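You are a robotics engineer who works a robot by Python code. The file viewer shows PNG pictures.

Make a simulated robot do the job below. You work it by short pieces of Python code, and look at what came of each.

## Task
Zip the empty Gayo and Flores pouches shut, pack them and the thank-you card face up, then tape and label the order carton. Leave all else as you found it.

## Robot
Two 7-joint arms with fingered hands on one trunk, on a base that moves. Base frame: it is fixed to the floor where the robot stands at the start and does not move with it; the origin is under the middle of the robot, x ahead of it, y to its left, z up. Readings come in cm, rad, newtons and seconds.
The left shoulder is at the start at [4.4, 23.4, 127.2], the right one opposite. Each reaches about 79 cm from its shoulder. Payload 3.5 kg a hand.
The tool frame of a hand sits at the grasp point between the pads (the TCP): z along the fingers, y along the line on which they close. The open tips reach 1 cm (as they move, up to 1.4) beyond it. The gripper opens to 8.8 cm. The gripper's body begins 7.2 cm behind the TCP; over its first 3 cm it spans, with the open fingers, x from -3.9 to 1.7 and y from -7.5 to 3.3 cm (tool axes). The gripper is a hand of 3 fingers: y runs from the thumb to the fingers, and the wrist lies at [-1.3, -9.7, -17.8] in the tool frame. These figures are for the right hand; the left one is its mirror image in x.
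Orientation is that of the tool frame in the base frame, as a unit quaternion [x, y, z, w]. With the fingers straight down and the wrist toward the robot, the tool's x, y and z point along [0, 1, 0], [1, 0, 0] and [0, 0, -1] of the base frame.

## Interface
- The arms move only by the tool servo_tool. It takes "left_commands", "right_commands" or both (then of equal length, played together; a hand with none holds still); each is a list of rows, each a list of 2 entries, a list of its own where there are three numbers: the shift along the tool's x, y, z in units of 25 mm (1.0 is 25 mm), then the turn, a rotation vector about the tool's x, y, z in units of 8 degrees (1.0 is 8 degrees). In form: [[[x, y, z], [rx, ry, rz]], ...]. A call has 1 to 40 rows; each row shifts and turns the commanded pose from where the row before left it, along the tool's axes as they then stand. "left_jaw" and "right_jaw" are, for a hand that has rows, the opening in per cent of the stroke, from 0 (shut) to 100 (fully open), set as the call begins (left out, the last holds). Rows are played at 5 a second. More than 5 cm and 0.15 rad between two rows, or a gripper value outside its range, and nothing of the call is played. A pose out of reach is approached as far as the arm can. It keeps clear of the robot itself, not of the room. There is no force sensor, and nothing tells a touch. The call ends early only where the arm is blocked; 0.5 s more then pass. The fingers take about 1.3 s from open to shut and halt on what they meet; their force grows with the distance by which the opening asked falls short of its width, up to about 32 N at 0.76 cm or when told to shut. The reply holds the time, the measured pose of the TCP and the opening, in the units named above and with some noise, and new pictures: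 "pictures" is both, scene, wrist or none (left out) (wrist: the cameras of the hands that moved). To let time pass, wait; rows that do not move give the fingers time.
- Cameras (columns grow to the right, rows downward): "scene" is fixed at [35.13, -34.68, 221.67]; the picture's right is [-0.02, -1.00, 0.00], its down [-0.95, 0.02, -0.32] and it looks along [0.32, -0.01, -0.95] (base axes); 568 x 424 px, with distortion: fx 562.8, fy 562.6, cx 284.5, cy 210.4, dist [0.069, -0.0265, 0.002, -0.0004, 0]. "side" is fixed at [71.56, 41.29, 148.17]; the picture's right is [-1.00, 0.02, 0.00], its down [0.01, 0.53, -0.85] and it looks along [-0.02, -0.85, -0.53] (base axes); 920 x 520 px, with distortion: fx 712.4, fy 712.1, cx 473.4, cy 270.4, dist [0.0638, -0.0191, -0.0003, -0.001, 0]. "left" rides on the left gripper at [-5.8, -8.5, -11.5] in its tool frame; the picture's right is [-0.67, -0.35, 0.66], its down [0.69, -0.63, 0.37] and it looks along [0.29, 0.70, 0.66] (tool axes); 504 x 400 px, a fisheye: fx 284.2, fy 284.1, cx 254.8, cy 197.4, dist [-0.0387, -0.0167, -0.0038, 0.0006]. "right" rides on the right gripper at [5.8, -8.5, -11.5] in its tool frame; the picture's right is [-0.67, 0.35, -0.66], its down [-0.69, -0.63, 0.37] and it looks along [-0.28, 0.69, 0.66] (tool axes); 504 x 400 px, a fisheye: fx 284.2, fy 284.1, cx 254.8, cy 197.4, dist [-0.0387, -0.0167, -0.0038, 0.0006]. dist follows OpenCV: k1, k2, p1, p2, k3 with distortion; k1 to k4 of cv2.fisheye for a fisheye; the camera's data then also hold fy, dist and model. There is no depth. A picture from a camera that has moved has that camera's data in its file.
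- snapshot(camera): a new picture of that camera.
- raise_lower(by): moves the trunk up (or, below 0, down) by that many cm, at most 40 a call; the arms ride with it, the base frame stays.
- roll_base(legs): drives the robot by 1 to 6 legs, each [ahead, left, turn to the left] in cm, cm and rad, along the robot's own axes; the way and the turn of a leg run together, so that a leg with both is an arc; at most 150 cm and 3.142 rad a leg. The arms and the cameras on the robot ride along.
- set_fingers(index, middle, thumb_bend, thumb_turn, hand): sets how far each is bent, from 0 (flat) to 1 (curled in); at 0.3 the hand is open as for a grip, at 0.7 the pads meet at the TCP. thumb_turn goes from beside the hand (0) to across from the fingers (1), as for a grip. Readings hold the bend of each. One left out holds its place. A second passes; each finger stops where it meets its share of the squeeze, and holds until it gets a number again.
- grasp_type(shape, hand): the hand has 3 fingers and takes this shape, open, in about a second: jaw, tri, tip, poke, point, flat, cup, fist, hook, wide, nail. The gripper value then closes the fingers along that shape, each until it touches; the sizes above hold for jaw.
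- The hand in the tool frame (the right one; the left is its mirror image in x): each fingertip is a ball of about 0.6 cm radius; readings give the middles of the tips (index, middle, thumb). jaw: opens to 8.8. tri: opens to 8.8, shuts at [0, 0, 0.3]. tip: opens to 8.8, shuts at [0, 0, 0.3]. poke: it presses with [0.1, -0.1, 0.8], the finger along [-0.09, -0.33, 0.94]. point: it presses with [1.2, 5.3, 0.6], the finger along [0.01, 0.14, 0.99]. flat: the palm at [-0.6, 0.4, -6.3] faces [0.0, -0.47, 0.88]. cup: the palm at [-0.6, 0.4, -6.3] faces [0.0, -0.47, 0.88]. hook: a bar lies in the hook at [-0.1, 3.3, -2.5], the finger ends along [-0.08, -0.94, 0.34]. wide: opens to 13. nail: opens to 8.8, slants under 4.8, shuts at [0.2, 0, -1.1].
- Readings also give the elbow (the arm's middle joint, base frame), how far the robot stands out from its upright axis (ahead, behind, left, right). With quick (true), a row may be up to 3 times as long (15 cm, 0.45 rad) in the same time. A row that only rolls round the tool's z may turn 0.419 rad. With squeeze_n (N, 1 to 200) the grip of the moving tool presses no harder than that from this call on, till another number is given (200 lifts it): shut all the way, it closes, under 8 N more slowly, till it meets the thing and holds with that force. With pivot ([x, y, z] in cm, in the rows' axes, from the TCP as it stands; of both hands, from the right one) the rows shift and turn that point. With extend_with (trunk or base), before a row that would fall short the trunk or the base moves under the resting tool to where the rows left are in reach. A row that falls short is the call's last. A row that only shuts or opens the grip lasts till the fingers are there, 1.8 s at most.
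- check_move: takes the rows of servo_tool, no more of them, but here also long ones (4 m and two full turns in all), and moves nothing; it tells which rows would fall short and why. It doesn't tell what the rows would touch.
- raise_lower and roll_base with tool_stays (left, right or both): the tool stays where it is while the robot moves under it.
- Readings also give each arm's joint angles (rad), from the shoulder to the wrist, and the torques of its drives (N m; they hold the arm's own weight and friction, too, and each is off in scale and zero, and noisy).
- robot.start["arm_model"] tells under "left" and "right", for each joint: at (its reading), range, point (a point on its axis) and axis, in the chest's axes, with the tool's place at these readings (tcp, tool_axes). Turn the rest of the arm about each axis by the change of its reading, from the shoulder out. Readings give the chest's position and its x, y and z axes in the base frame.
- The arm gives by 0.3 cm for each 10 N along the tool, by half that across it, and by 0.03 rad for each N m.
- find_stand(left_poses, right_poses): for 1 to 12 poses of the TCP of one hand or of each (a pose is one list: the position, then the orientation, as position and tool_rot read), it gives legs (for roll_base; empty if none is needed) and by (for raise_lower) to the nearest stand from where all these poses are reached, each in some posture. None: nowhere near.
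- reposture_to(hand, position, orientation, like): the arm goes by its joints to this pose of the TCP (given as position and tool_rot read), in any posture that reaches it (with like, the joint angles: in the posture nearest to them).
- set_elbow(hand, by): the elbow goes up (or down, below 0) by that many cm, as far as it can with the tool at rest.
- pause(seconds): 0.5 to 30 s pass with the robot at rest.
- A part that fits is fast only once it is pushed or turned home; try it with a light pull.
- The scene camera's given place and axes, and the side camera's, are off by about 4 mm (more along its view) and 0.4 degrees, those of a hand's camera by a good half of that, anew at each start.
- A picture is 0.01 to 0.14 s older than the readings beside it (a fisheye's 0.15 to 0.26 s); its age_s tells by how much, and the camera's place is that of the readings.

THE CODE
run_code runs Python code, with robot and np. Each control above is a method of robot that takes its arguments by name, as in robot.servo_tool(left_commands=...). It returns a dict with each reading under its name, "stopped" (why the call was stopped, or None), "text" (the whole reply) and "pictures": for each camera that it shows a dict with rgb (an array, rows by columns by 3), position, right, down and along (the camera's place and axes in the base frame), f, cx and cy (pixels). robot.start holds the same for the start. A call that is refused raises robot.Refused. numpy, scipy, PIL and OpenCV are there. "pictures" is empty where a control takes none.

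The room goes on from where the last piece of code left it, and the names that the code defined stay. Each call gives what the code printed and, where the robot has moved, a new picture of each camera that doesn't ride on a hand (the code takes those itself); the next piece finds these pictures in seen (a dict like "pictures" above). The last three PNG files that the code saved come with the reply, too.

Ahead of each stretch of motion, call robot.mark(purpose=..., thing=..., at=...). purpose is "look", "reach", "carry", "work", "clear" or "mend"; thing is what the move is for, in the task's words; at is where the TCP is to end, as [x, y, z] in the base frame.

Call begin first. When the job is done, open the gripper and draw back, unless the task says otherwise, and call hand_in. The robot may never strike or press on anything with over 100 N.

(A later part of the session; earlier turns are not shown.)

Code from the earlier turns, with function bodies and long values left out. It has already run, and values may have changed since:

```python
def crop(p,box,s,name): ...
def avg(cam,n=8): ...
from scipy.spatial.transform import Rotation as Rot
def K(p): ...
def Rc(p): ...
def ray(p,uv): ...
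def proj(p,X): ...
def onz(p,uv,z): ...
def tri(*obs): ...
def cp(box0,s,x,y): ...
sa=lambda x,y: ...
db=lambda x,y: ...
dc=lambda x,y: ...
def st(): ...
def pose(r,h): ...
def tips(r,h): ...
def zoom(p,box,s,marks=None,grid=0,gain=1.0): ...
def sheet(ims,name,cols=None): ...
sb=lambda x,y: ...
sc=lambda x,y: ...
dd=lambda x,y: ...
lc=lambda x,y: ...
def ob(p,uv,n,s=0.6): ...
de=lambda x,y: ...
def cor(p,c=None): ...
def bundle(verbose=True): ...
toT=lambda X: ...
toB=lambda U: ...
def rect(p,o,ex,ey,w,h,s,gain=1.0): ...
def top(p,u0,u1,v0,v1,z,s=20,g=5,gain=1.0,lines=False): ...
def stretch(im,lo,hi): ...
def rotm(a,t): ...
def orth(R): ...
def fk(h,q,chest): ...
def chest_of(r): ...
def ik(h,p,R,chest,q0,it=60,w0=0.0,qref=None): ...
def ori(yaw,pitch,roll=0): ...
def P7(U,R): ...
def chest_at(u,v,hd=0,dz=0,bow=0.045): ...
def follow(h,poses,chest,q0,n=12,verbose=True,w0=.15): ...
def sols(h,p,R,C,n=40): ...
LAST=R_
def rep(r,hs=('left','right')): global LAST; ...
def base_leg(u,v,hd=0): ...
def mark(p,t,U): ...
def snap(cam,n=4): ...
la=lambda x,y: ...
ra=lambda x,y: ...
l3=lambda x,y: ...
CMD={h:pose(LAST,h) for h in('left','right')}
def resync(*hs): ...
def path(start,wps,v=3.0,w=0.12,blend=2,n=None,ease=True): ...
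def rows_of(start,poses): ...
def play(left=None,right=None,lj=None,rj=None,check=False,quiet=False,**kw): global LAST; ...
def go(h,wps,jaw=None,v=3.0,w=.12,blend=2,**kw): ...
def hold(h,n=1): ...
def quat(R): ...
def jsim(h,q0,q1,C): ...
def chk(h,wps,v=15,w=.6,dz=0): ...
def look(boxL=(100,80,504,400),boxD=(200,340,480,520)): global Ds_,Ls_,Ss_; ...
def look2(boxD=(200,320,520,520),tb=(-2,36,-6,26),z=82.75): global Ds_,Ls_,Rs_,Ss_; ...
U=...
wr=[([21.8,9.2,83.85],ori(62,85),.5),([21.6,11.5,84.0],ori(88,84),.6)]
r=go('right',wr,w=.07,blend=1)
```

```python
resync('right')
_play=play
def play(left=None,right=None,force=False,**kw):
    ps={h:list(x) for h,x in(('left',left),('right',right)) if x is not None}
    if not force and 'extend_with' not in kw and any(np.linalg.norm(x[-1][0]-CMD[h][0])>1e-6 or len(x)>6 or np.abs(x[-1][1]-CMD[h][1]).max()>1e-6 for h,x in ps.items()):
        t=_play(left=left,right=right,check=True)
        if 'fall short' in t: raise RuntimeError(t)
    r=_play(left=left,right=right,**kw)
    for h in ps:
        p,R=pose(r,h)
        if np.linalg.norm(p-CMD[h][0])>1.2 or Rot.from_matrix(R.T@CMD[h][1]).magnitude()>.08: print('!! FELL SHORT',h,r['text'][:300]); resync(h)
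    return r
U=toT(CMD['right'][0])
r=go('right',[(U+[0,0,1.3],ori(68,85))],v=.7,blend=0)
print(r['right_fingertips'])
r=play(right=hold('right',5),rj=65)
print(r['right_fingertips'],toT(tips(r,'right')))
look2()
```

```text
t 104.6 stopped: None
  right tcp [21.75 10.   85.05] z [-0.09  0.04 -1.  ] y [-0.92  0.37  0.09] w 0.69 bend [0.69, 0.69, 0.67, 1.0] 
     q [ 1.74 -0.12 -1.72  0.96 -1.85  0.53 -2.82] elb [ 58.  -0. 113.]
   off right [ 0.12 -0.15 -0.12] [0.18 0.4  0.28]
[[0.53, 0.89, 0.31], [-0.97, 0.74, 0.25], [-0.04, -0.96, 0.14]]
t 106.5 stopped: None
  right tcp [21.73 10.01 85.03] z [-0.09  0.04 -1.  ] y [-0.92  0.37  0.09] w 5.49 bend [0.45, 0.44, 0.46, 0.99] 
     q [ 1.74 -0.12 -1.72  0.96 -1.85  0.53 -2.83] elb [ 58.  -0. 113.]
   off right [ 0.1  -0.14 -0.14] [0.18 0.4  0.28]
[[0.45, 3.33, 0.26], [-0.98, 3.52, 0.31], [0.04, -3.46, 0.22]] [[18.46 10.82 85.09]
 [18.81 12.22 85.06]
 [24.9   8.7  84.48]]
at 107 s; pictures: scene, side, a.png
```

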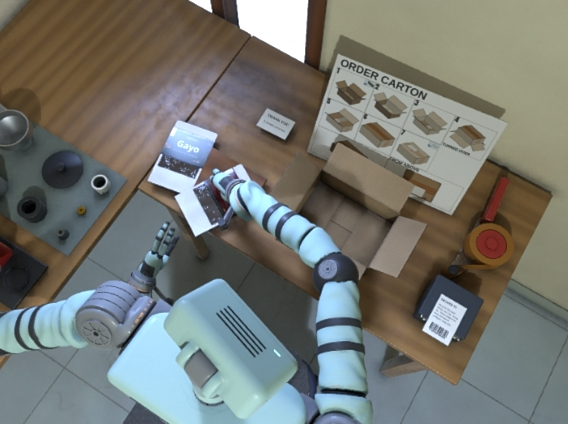

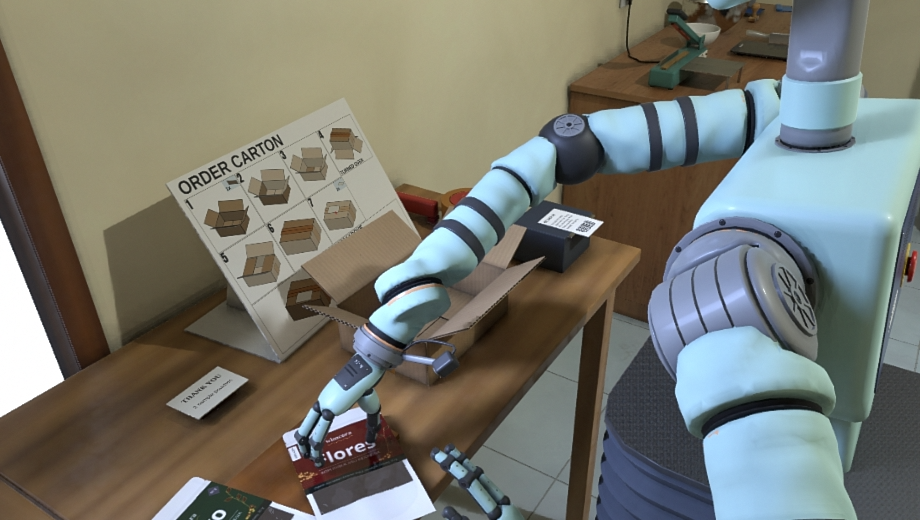

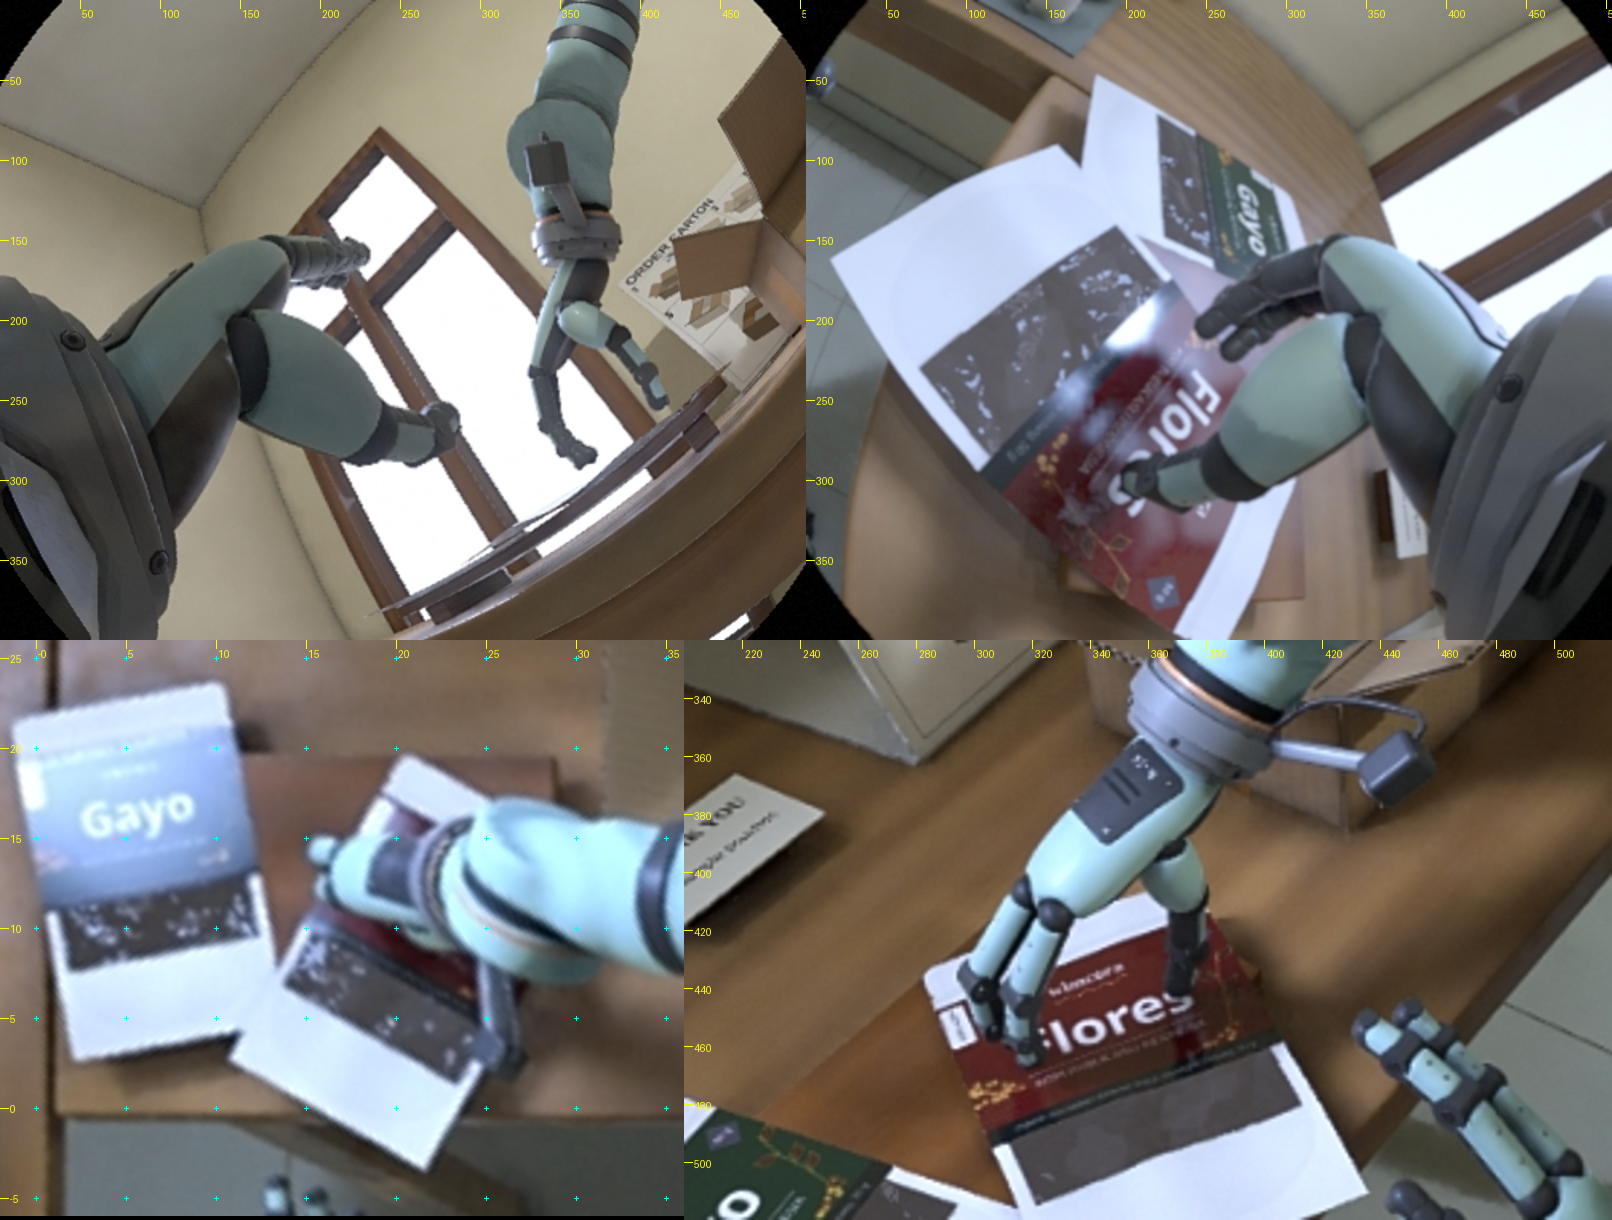

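```python
L5=snap('left',6);R5=snap('right',6);D5=snap('side',6)
sheet([zoom(L5,(220,215,470,400),6,None,20,1.6)],'a.png')
sheet([zoom(R5,(200,270,340,400),6,None,20,1.0),zoom(R5,(200,70,330,180),6,None,20,1.0),zoom(D5,(270,390,400,470),6,None,20,1.0),zoom(D5,(130,465,260,520),6,None,20,1.0)],'b.png',2)
```

```text
at 107 s; pictures: a.png, b.png
```

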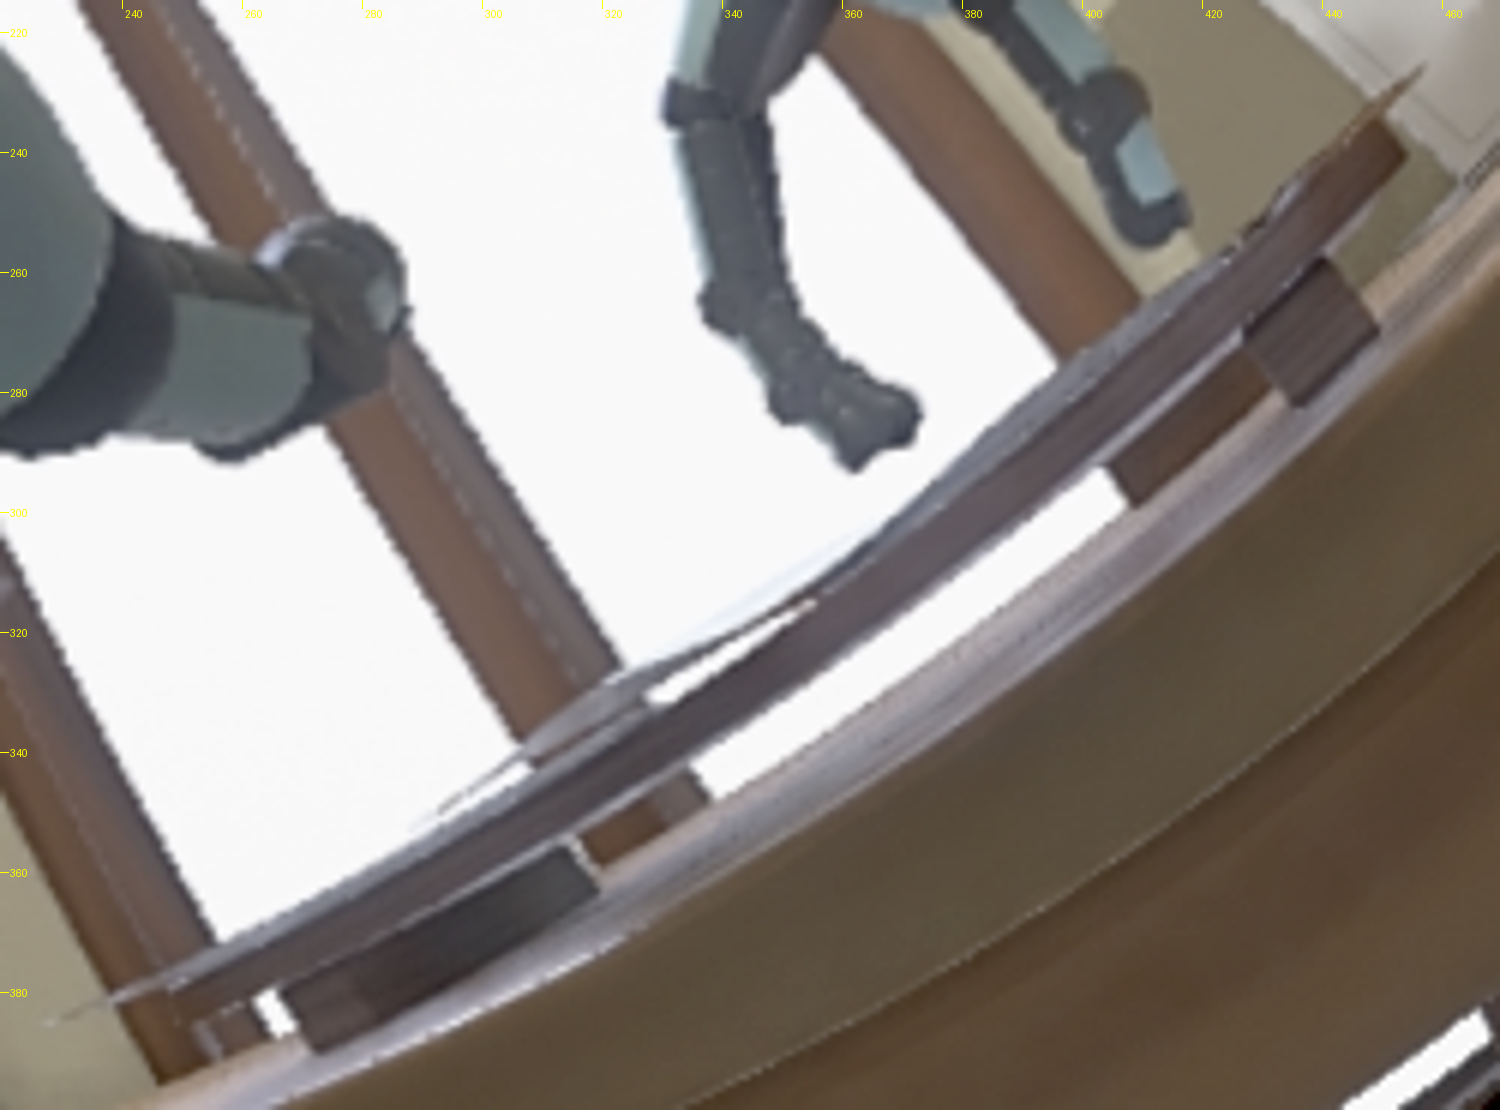

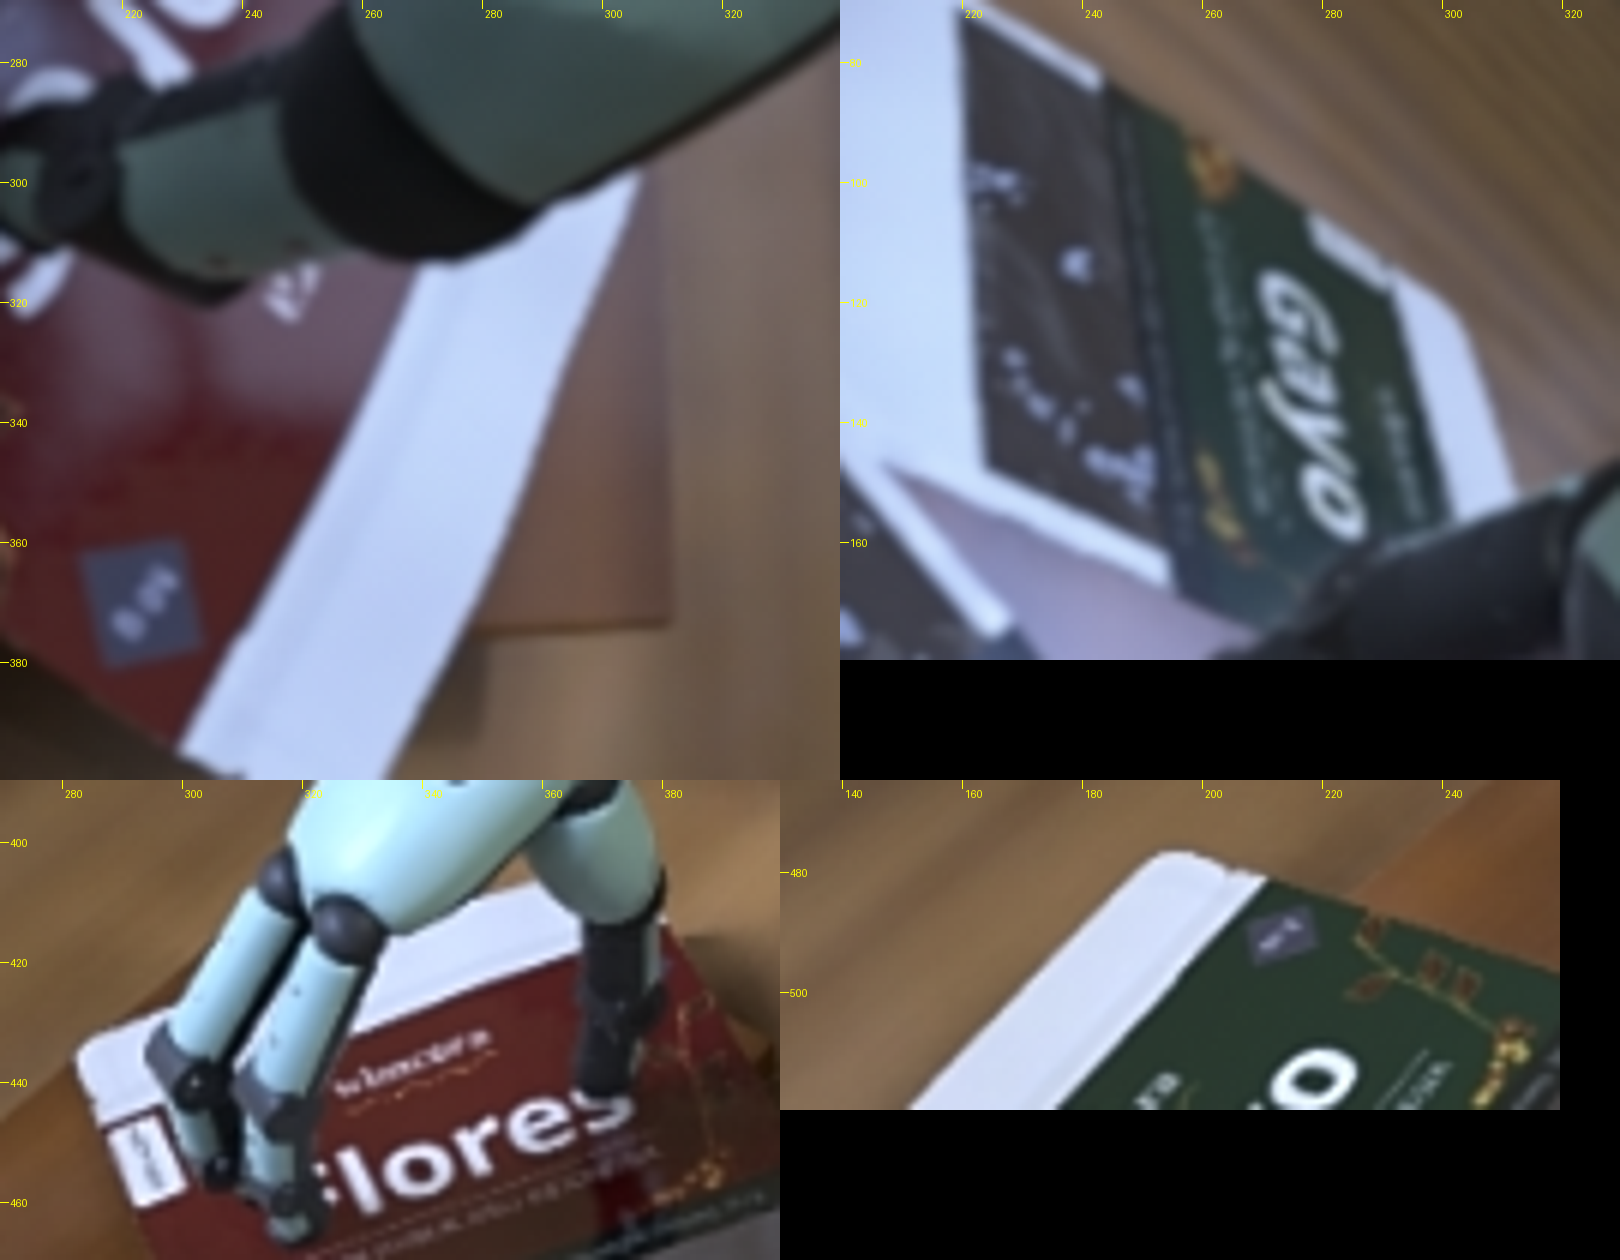

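```python
wr=[([24,8,94],ori(62,80)),([46,6,107],ori(70,55)),([68,10,110],ori(85,15))]
wl=[([19,-4,92],ori(-10,35)),([21,6,94],ori(-28,88))]
chk('right',wr); chk('left',wl+[([23.7,12.7,83.6],ori(-30,90)),([21,15,83.6],ori(0,90)),([16,15,83.2],ori(0,97)),([26,15,83.2],ori(0,97)),([21,0,92],ori(0,40)),([21,-2,84],ori(5,12)),([21,1.5,83],ori(5,10))])
```

```text
right wp rows [1, 3, 5] : every row is in reach
left wp rows [1, 3, 4, 5, 6, 7, 9, 10, 11] : left hand would fall short: row 2, 4, 5, 6, 7, 8, 9, 10, 11 (row 2: joint 4 at its end (1 is at the shoulder); short by 3.2 cm and 0.314 rad; another posture of the arm reaches the last pose; with extend_with the robot looks for a place from which the rows are in reach)
at 107 s; pictures: scene, side
```

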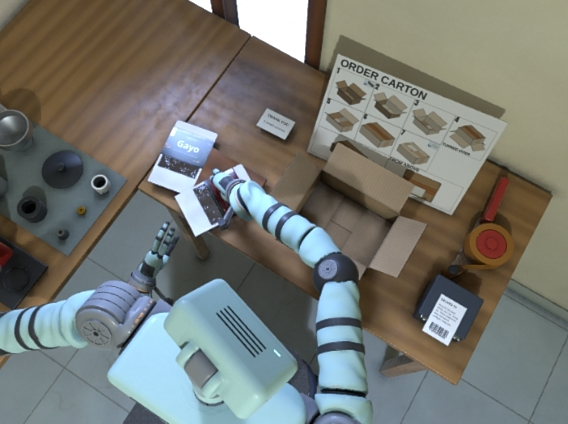

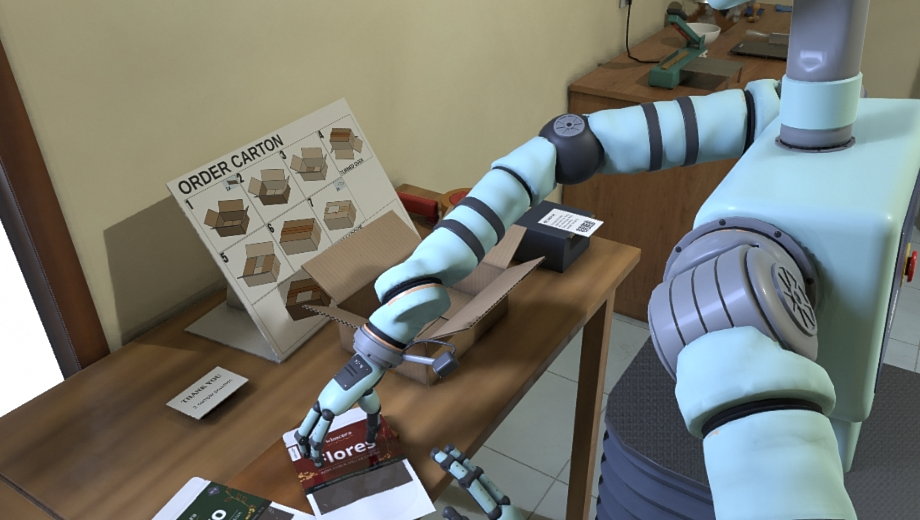

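```python
wl=[([20,7,92],ori(-12,25)),([23.5,12.5,90],ori(-30,88))]
tail=[([23.7,12.7,83.6],ori(-30,90)),([21,15,83.6],ori(0,90)),([16,15,83.2],ori(0,97)),([26,15,83.2],ori(0,97)),([21,9,91],ori(0,40)),([21,-1,85],ori(5,14)),([21,1.5,83],ori(5,10))]
chk('left',wl+tail,v=8,w=.3)
C=chest_of(LAST)
_=follow('left',[(str(i),toB(x[0]),x[1]) for i,x in enumerate(wl+tail)],C,LAST['left_joint angles'])
```

```text
left wp rows [2, 6, 7, 9, 10, 12, 16, 18, 19] : left hand would fall short: row 11, 12, 13 (row 11: the arm would meet the other arm; short by 0.6 cm and 0.0 rad; another posture of the arm reaches the last pose; with extend_with the robot looks for a place from which the rows are in reach)
0          [-0.26  1.2  -0.43  2.22 -1.36 -0.92  2.64] err 0.0/0.0 step 0.13 min6 0.92 elb [ -2. -33. 103.] wr [ 15. -13.  91.]
1          [ 0.96  1.54 -1.1   2.15  1.27 -0.76  0.78] err 0.0/0.0 step 0.28 min6 0.54 elb [ -2. -15. 116.] wr [ 17.   4. 107.]
2          [ 0.8   1.39 -1.05  2.05  1.14 -0.77  0.76] err 0.0/0.0 step 0.02 min6 0.76 elb [ -1. -14. 111.] wr [ 18.   5. 101.]
3          [ 0.7   1.28 -0.88  2.04  0.97 -1.2   1.45] err 0.0/0.0 step 0.07 min6 0.80 elb [ -0. -14. 108.] wr [ 20.   5. 101.]
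4          [ 0.7   1.35 -0.85  1.91  1.21 -1.12  1.19] err 0.0/0.0 step 0.02 min6 1.12 elb [ -1. -15. 110.] wr [ 15.   8. 102.]
5          [ 0.81  1.12 -0.92  1.99  1.15 -1.44  1.5 ] err 0.0/0.0 step 0.03 min6 1.15 elb [  3. -10. 106.] wr [ 25.   8. 102.]
6          [-0.19  1.01 -0.35  2.38 -0.58 -0.91  1.81] err 0.0/0.0 step 0.18 min6 0.91 elb [  1. -32.  98.] wr [ 20. -11.  95.]
7          [-0.37  0.82 -0.64  2.01 -1.62 -1.4   2.74] err 0.0/0.0 step 0.17 min6 0.70 elb [  5. -39.  95.] wr [ 21. -21.  80.]
8          [-0.2   0.82 -0.76  1.85 -1.54 -1.57  2.84] err 0.0/0.0 step 0.04 min6 1.44 elb [  5. -35.  93.] wr [ 21. -18.  77.]
at 107 s; pictures: scene, side
```

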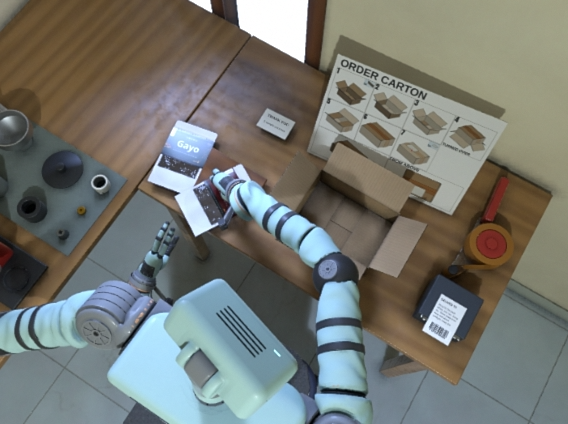

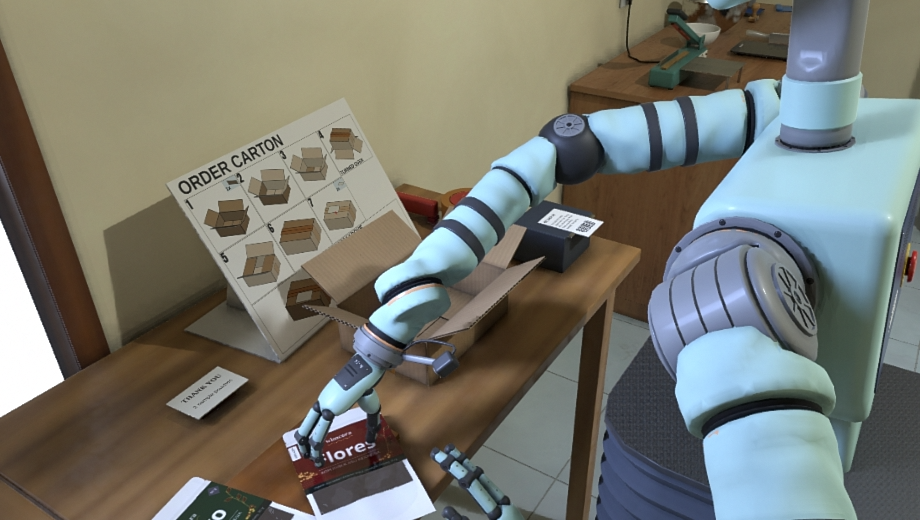

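```python
mark('clear','Flores pouch',[68,10,110])
r=go('right',wr,v=3.5,w=.13)
S6=snap('scene',4);D6=snap('side',4)
sheet([top(S6,-4,36,-6,26,82.8,20),top(D6,-4,36,-6,26,82.8,20)],'a.png')
```

```text
t 111.3 stopped: None
  right tcp [ 68.24  10.07 109.26] z [-0.96  0.08 -0.26] y [-0.25  0.02  0.97] w 5.51 bend [0.45, 0.44, 0.46, 0.99] 
     q [ 0.99  1.45 -1.15  1.85 -2.19 -1.29 -1.87] elb [102. -14. 115.]
   off right [ 0.24  0.07 -0.74] [-0.05  0.2   0.29]
at 111 s; pictures: scene, side, a.png
```

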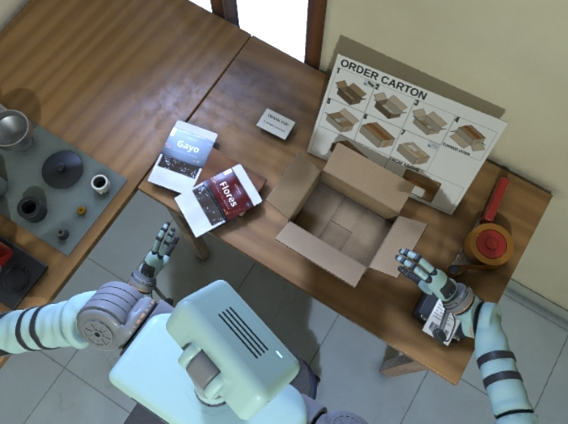

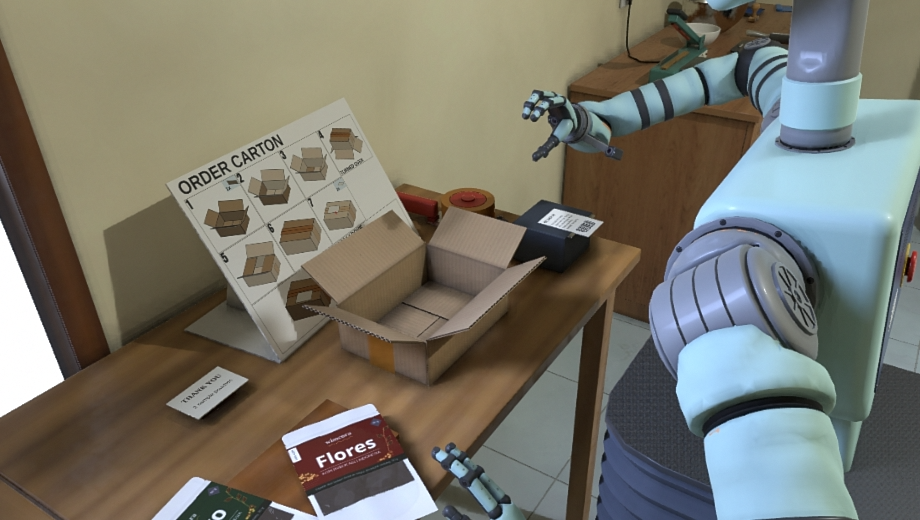

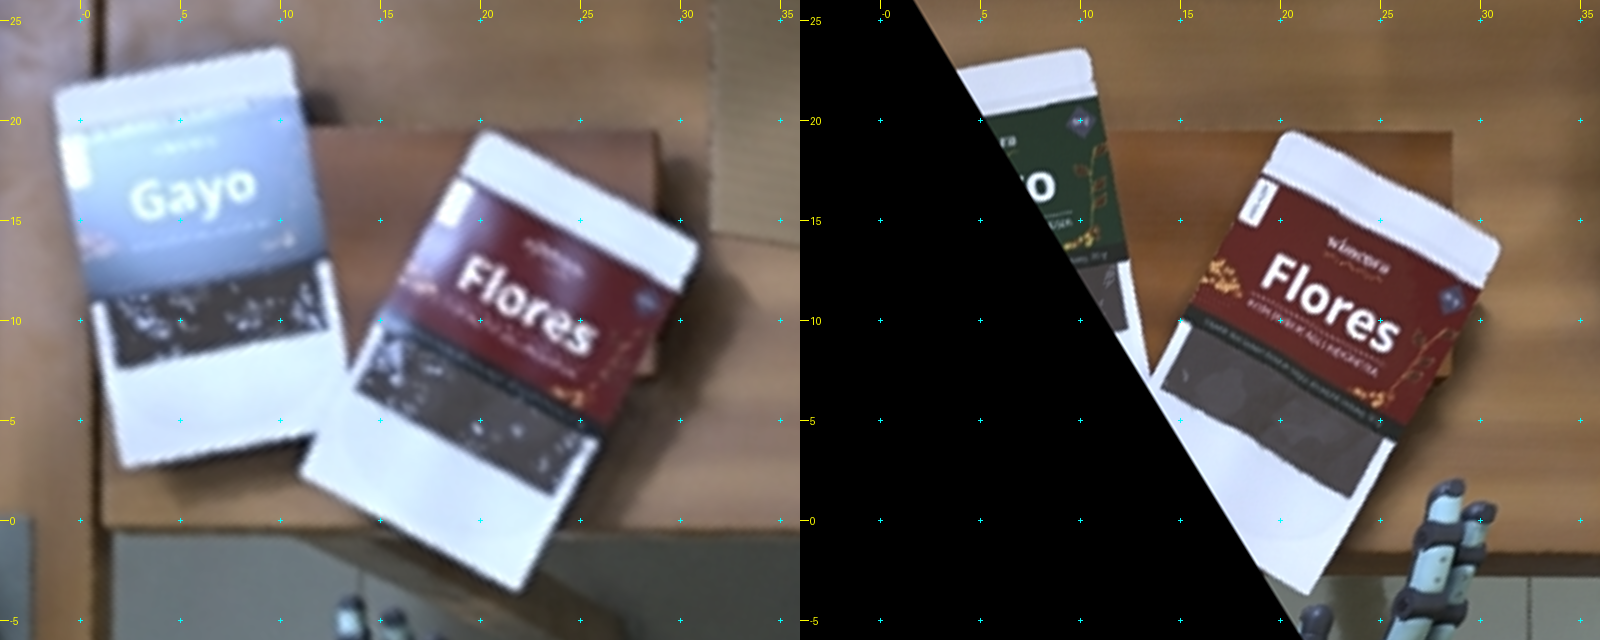

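```python
mark('mend','Flores pouch',[21.0,14.95,83.9])
r=go('left',[([20,7,92],ori(-12,25),3.0),([23.5,12.5,88.5],ori(-29,88),3.0),([23.7,12.8,85.2],ori(-29,90),1.5),([23.7,12.8,83.9],ori(-29,90),.6)],jaw=35,w=.13,blend=1.5)
print(r['left_fingertips'],toT(tips(r,'left')),r['left_joint torques'],toT(r['right_position']))
look2()
```

```text
t 115.8 stopped: None
  left tcp [23.78 12.99 83.92] z [ 0.01  0.   -1.  ] y [0.48 0.88 0.01] w 3.1 bend [0.56, 0.58, 0.56, 1.0] 
     q [ 1.02  1.45 -1.32  2.06  1.04 -0.65  0.89] elb [ -1. -13. 114.]
   off left [0.08 0.19 0.02] [ 0.26 -0.4   0.16]
[[-0.51, 2.11, 0.26], [0.93, 1.99, 0.28], [0.03, -2.17, 0.16]] [[25.25 14.59 83.68]
 [23.93 15.18 83.65]
 [22.71 11.1  83.74]] [6.11, 5.12, 3.23, 0.6, 0.04, -0.23, 0.07] [ 68.27  10.05 109.26]
at 116 s; pictures: scene, side, a.png
```

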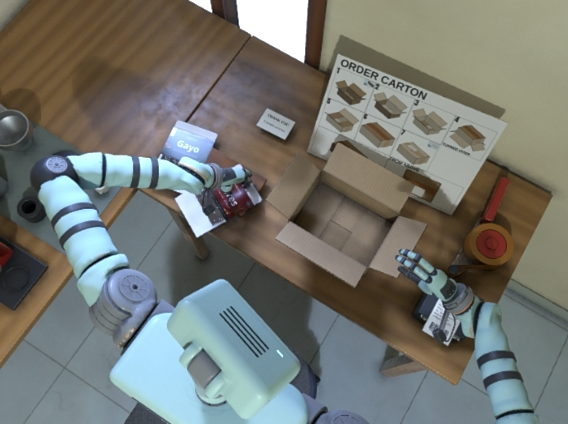

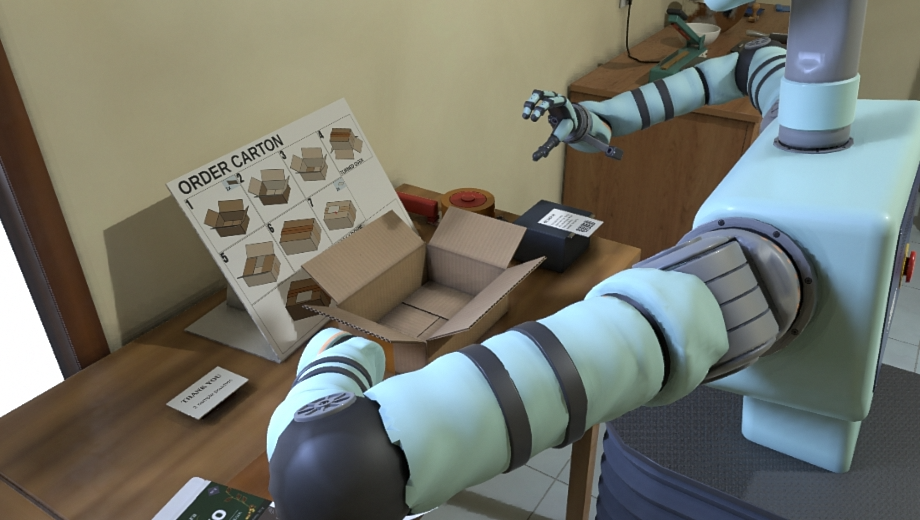

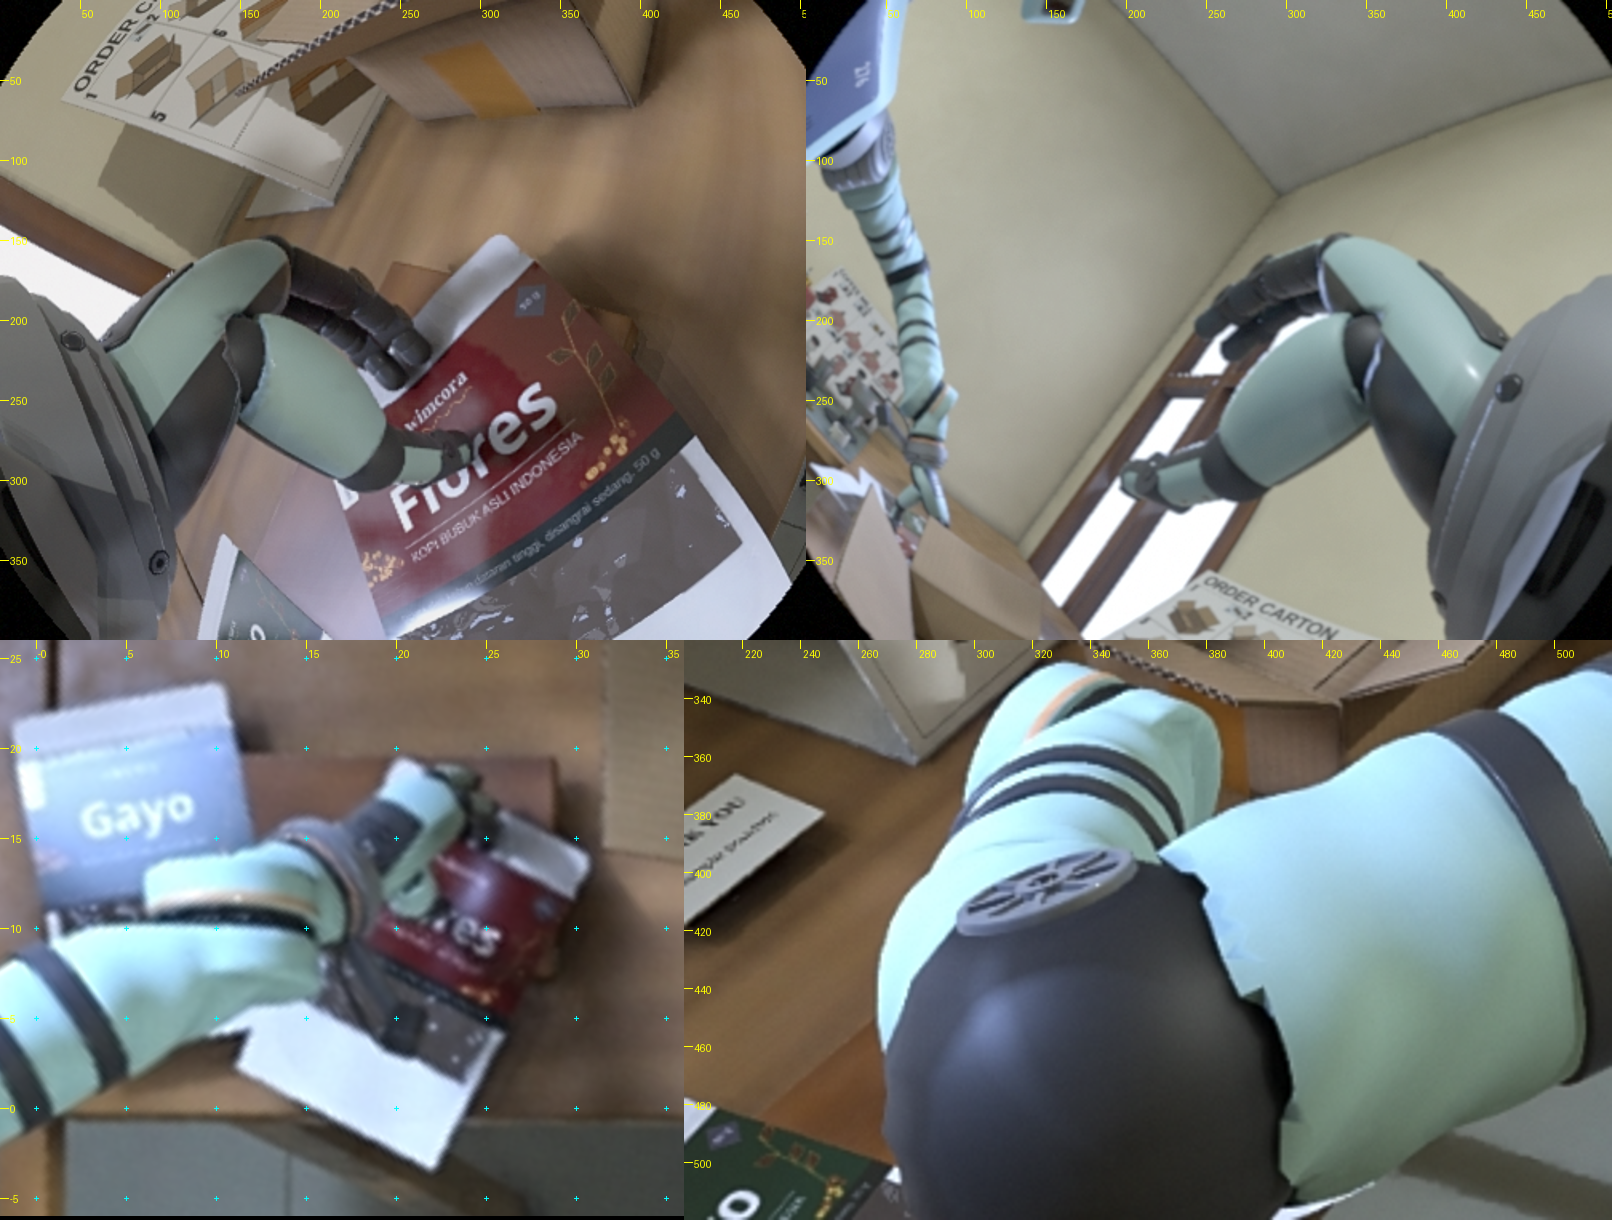

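```python
r=go('left',[([23.7,12.8,83.78],ori(-29,90),.3),([21.0,14.8,83.78],ori(0,90),.7)],w=.08,blend=1)
print(r['left_fingertips'],toT(tips(r,'left')),r['left_joint torques'])
L6=snap('left',3);S6=snap('scene',3)
sheet([top(S6,-4,36,-6,26,82.8,20),top(L6,8,36,0,24,82.85,30,gain=1.3),zoom(L6,(0,0,504,400),2,None,50,1.3)],'a.png',2)
```

```text
t 117.9 stopped: None
  left tcp [21.26 14.94 83.95] z [ 0.01  0.   -1.  ] y [0. 1. 0.] w 3.04 bend [0.56, 0.56, 0.55, 1.0] 
     q [ 0.94  1.39 -1.2   2.07  0.92 -1.06  1.57] elb [ -0. -13. 113.]
   off left [0.26 0.14 0.17] [ 0.19 -0.37 -0.29]
[[-0.51, 2.11, 0.26], [0.86, 2.25, 0.33], [0.03, -2.17, 0.16]] [[21.79 17.04 83.7 ]
 [20.42 17.19 83.62]
 [21.22 12.77 83.78]] [6.12, 6.08, 2.17, -1.13, 0.06, -0.54, 0.0]
at 118 s; pictures: scene, side, a.png
```

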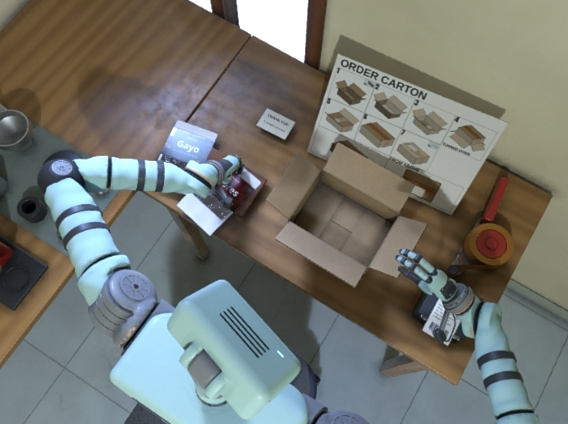

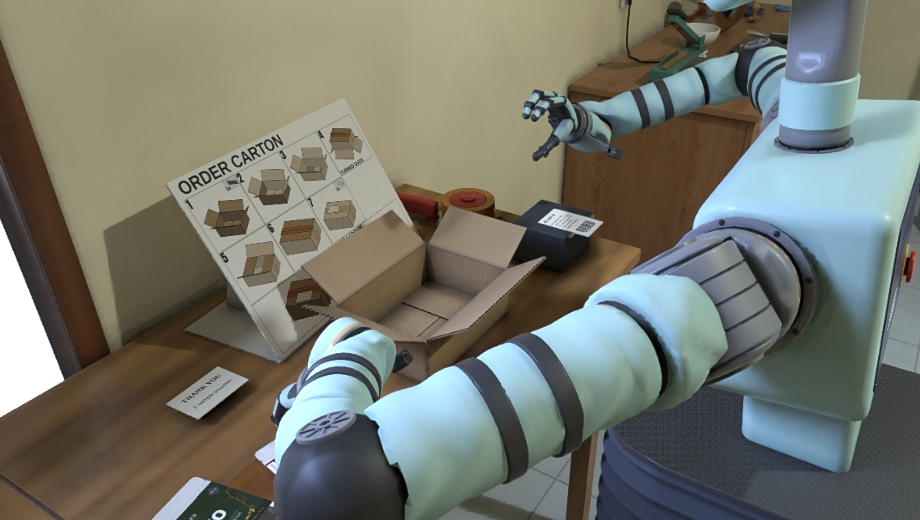

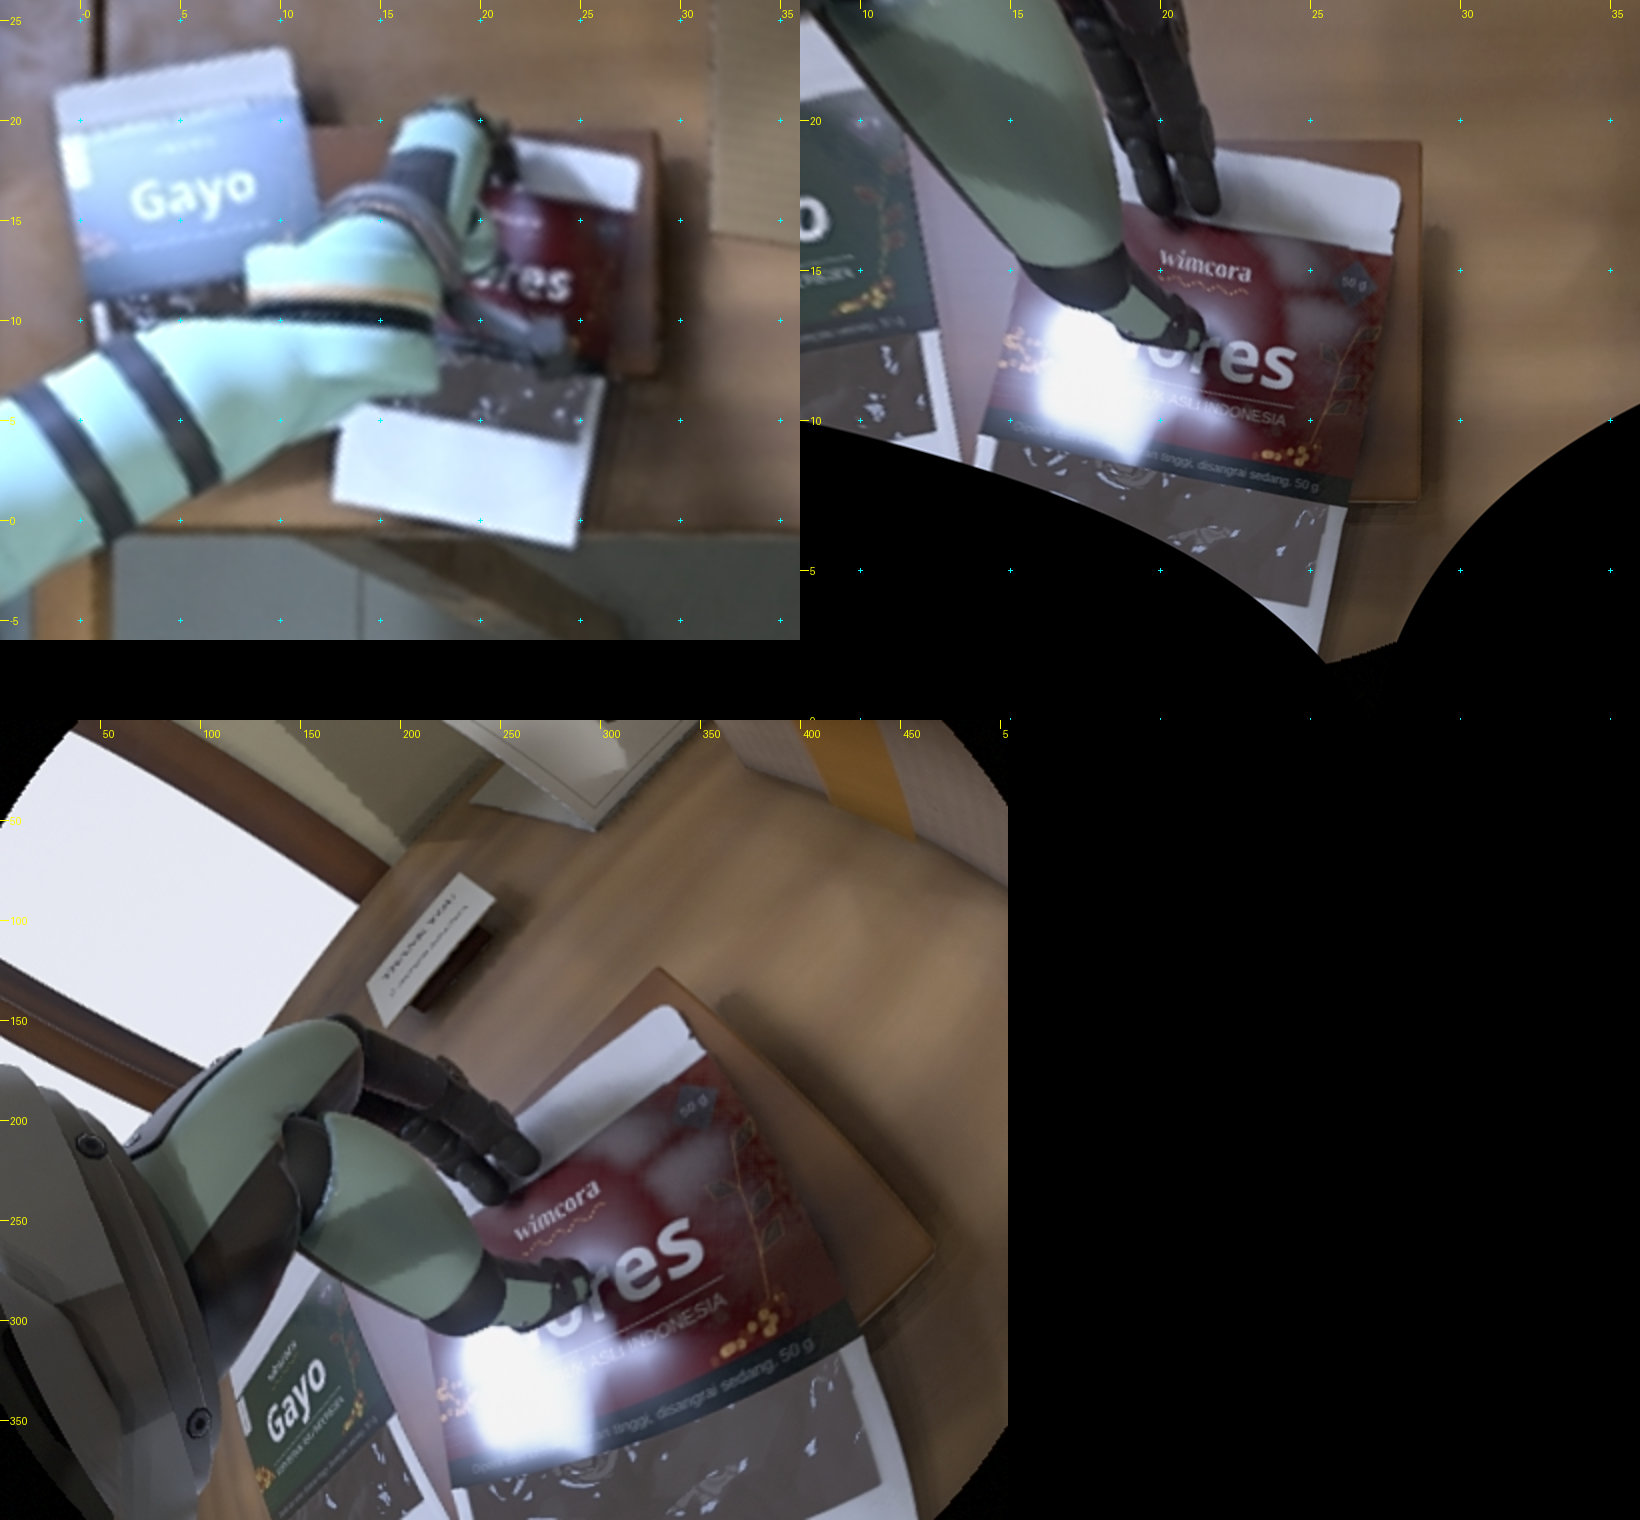

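```python
TIPC=np.array([0.18,2.12,0.3])
def zip_pose(A,yaw,s,zt,pitch=97):
    d=np.array([np.cos(np.radians(yaw)),np.sin(np.radians(yaw)),0]); R=ori(yaw,pitch)
    P=np.array([A[0],A[1],zt])-d*s   # A: right end of the zip, s measured leftwards
    return toB(P)-R@TIPC,R
A=(27.75,15.95); YW=-11
mark('work','Flores pouch zip',toT(zip_pose(A,YW,10.7,83.1)[0]))
p0,R0_=CMD['left']
ps=path(CMD['left'],[(p0+[0,0,1.4],R0_,1.0),zip_pose(A,YW,1.45,85.0)+(2.0,)],w=.12,blend=1)
ps+=[zip_pose(A,YW,1.45,z) for z in (84.0,83.3,83.05,83.05)]
r=play(left=ps)
print(r['left_fingertips'],toT(tips(r,'left')),r['left_joint torques'])
L6=snap('left',3)
sheet([top(L6,12,36,4,24,82.85,36,gain=1.3),zoom(L6,(150,130,350,330),4,None,50,1.3)],'a.png',2)
```

```text
t 120.4 stopped: None
  left tcp [26.14 14.32 83.98] z [-0.02 -0.11 -0.99] y [ 0.19  0.98 -0.11] w 2.88 bend [0.59, 0.59, 0.57, 1.0] 
     q [ 1.04  1.29 -1.23  2.04  1.14 -1.11  1.35] elb [  2. -10. 112.]
   off left [0.03 0.16 0.37] [ 0.64 -0.34 -0.11]
[[-0.5, 1.94, 0.3], [0.87, 1.86, 0.2], [-0.04, -2.21, 0.3]] [[27.   16.08 83.47]
 [25.64 16.28 83.57]
 [25.75 12.12 83.92]] [4.47, 3.78, -0.18, 0.18, 0.76, -0.19, 0.05]
at 121 s; pictures: scene, side, a.png
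```

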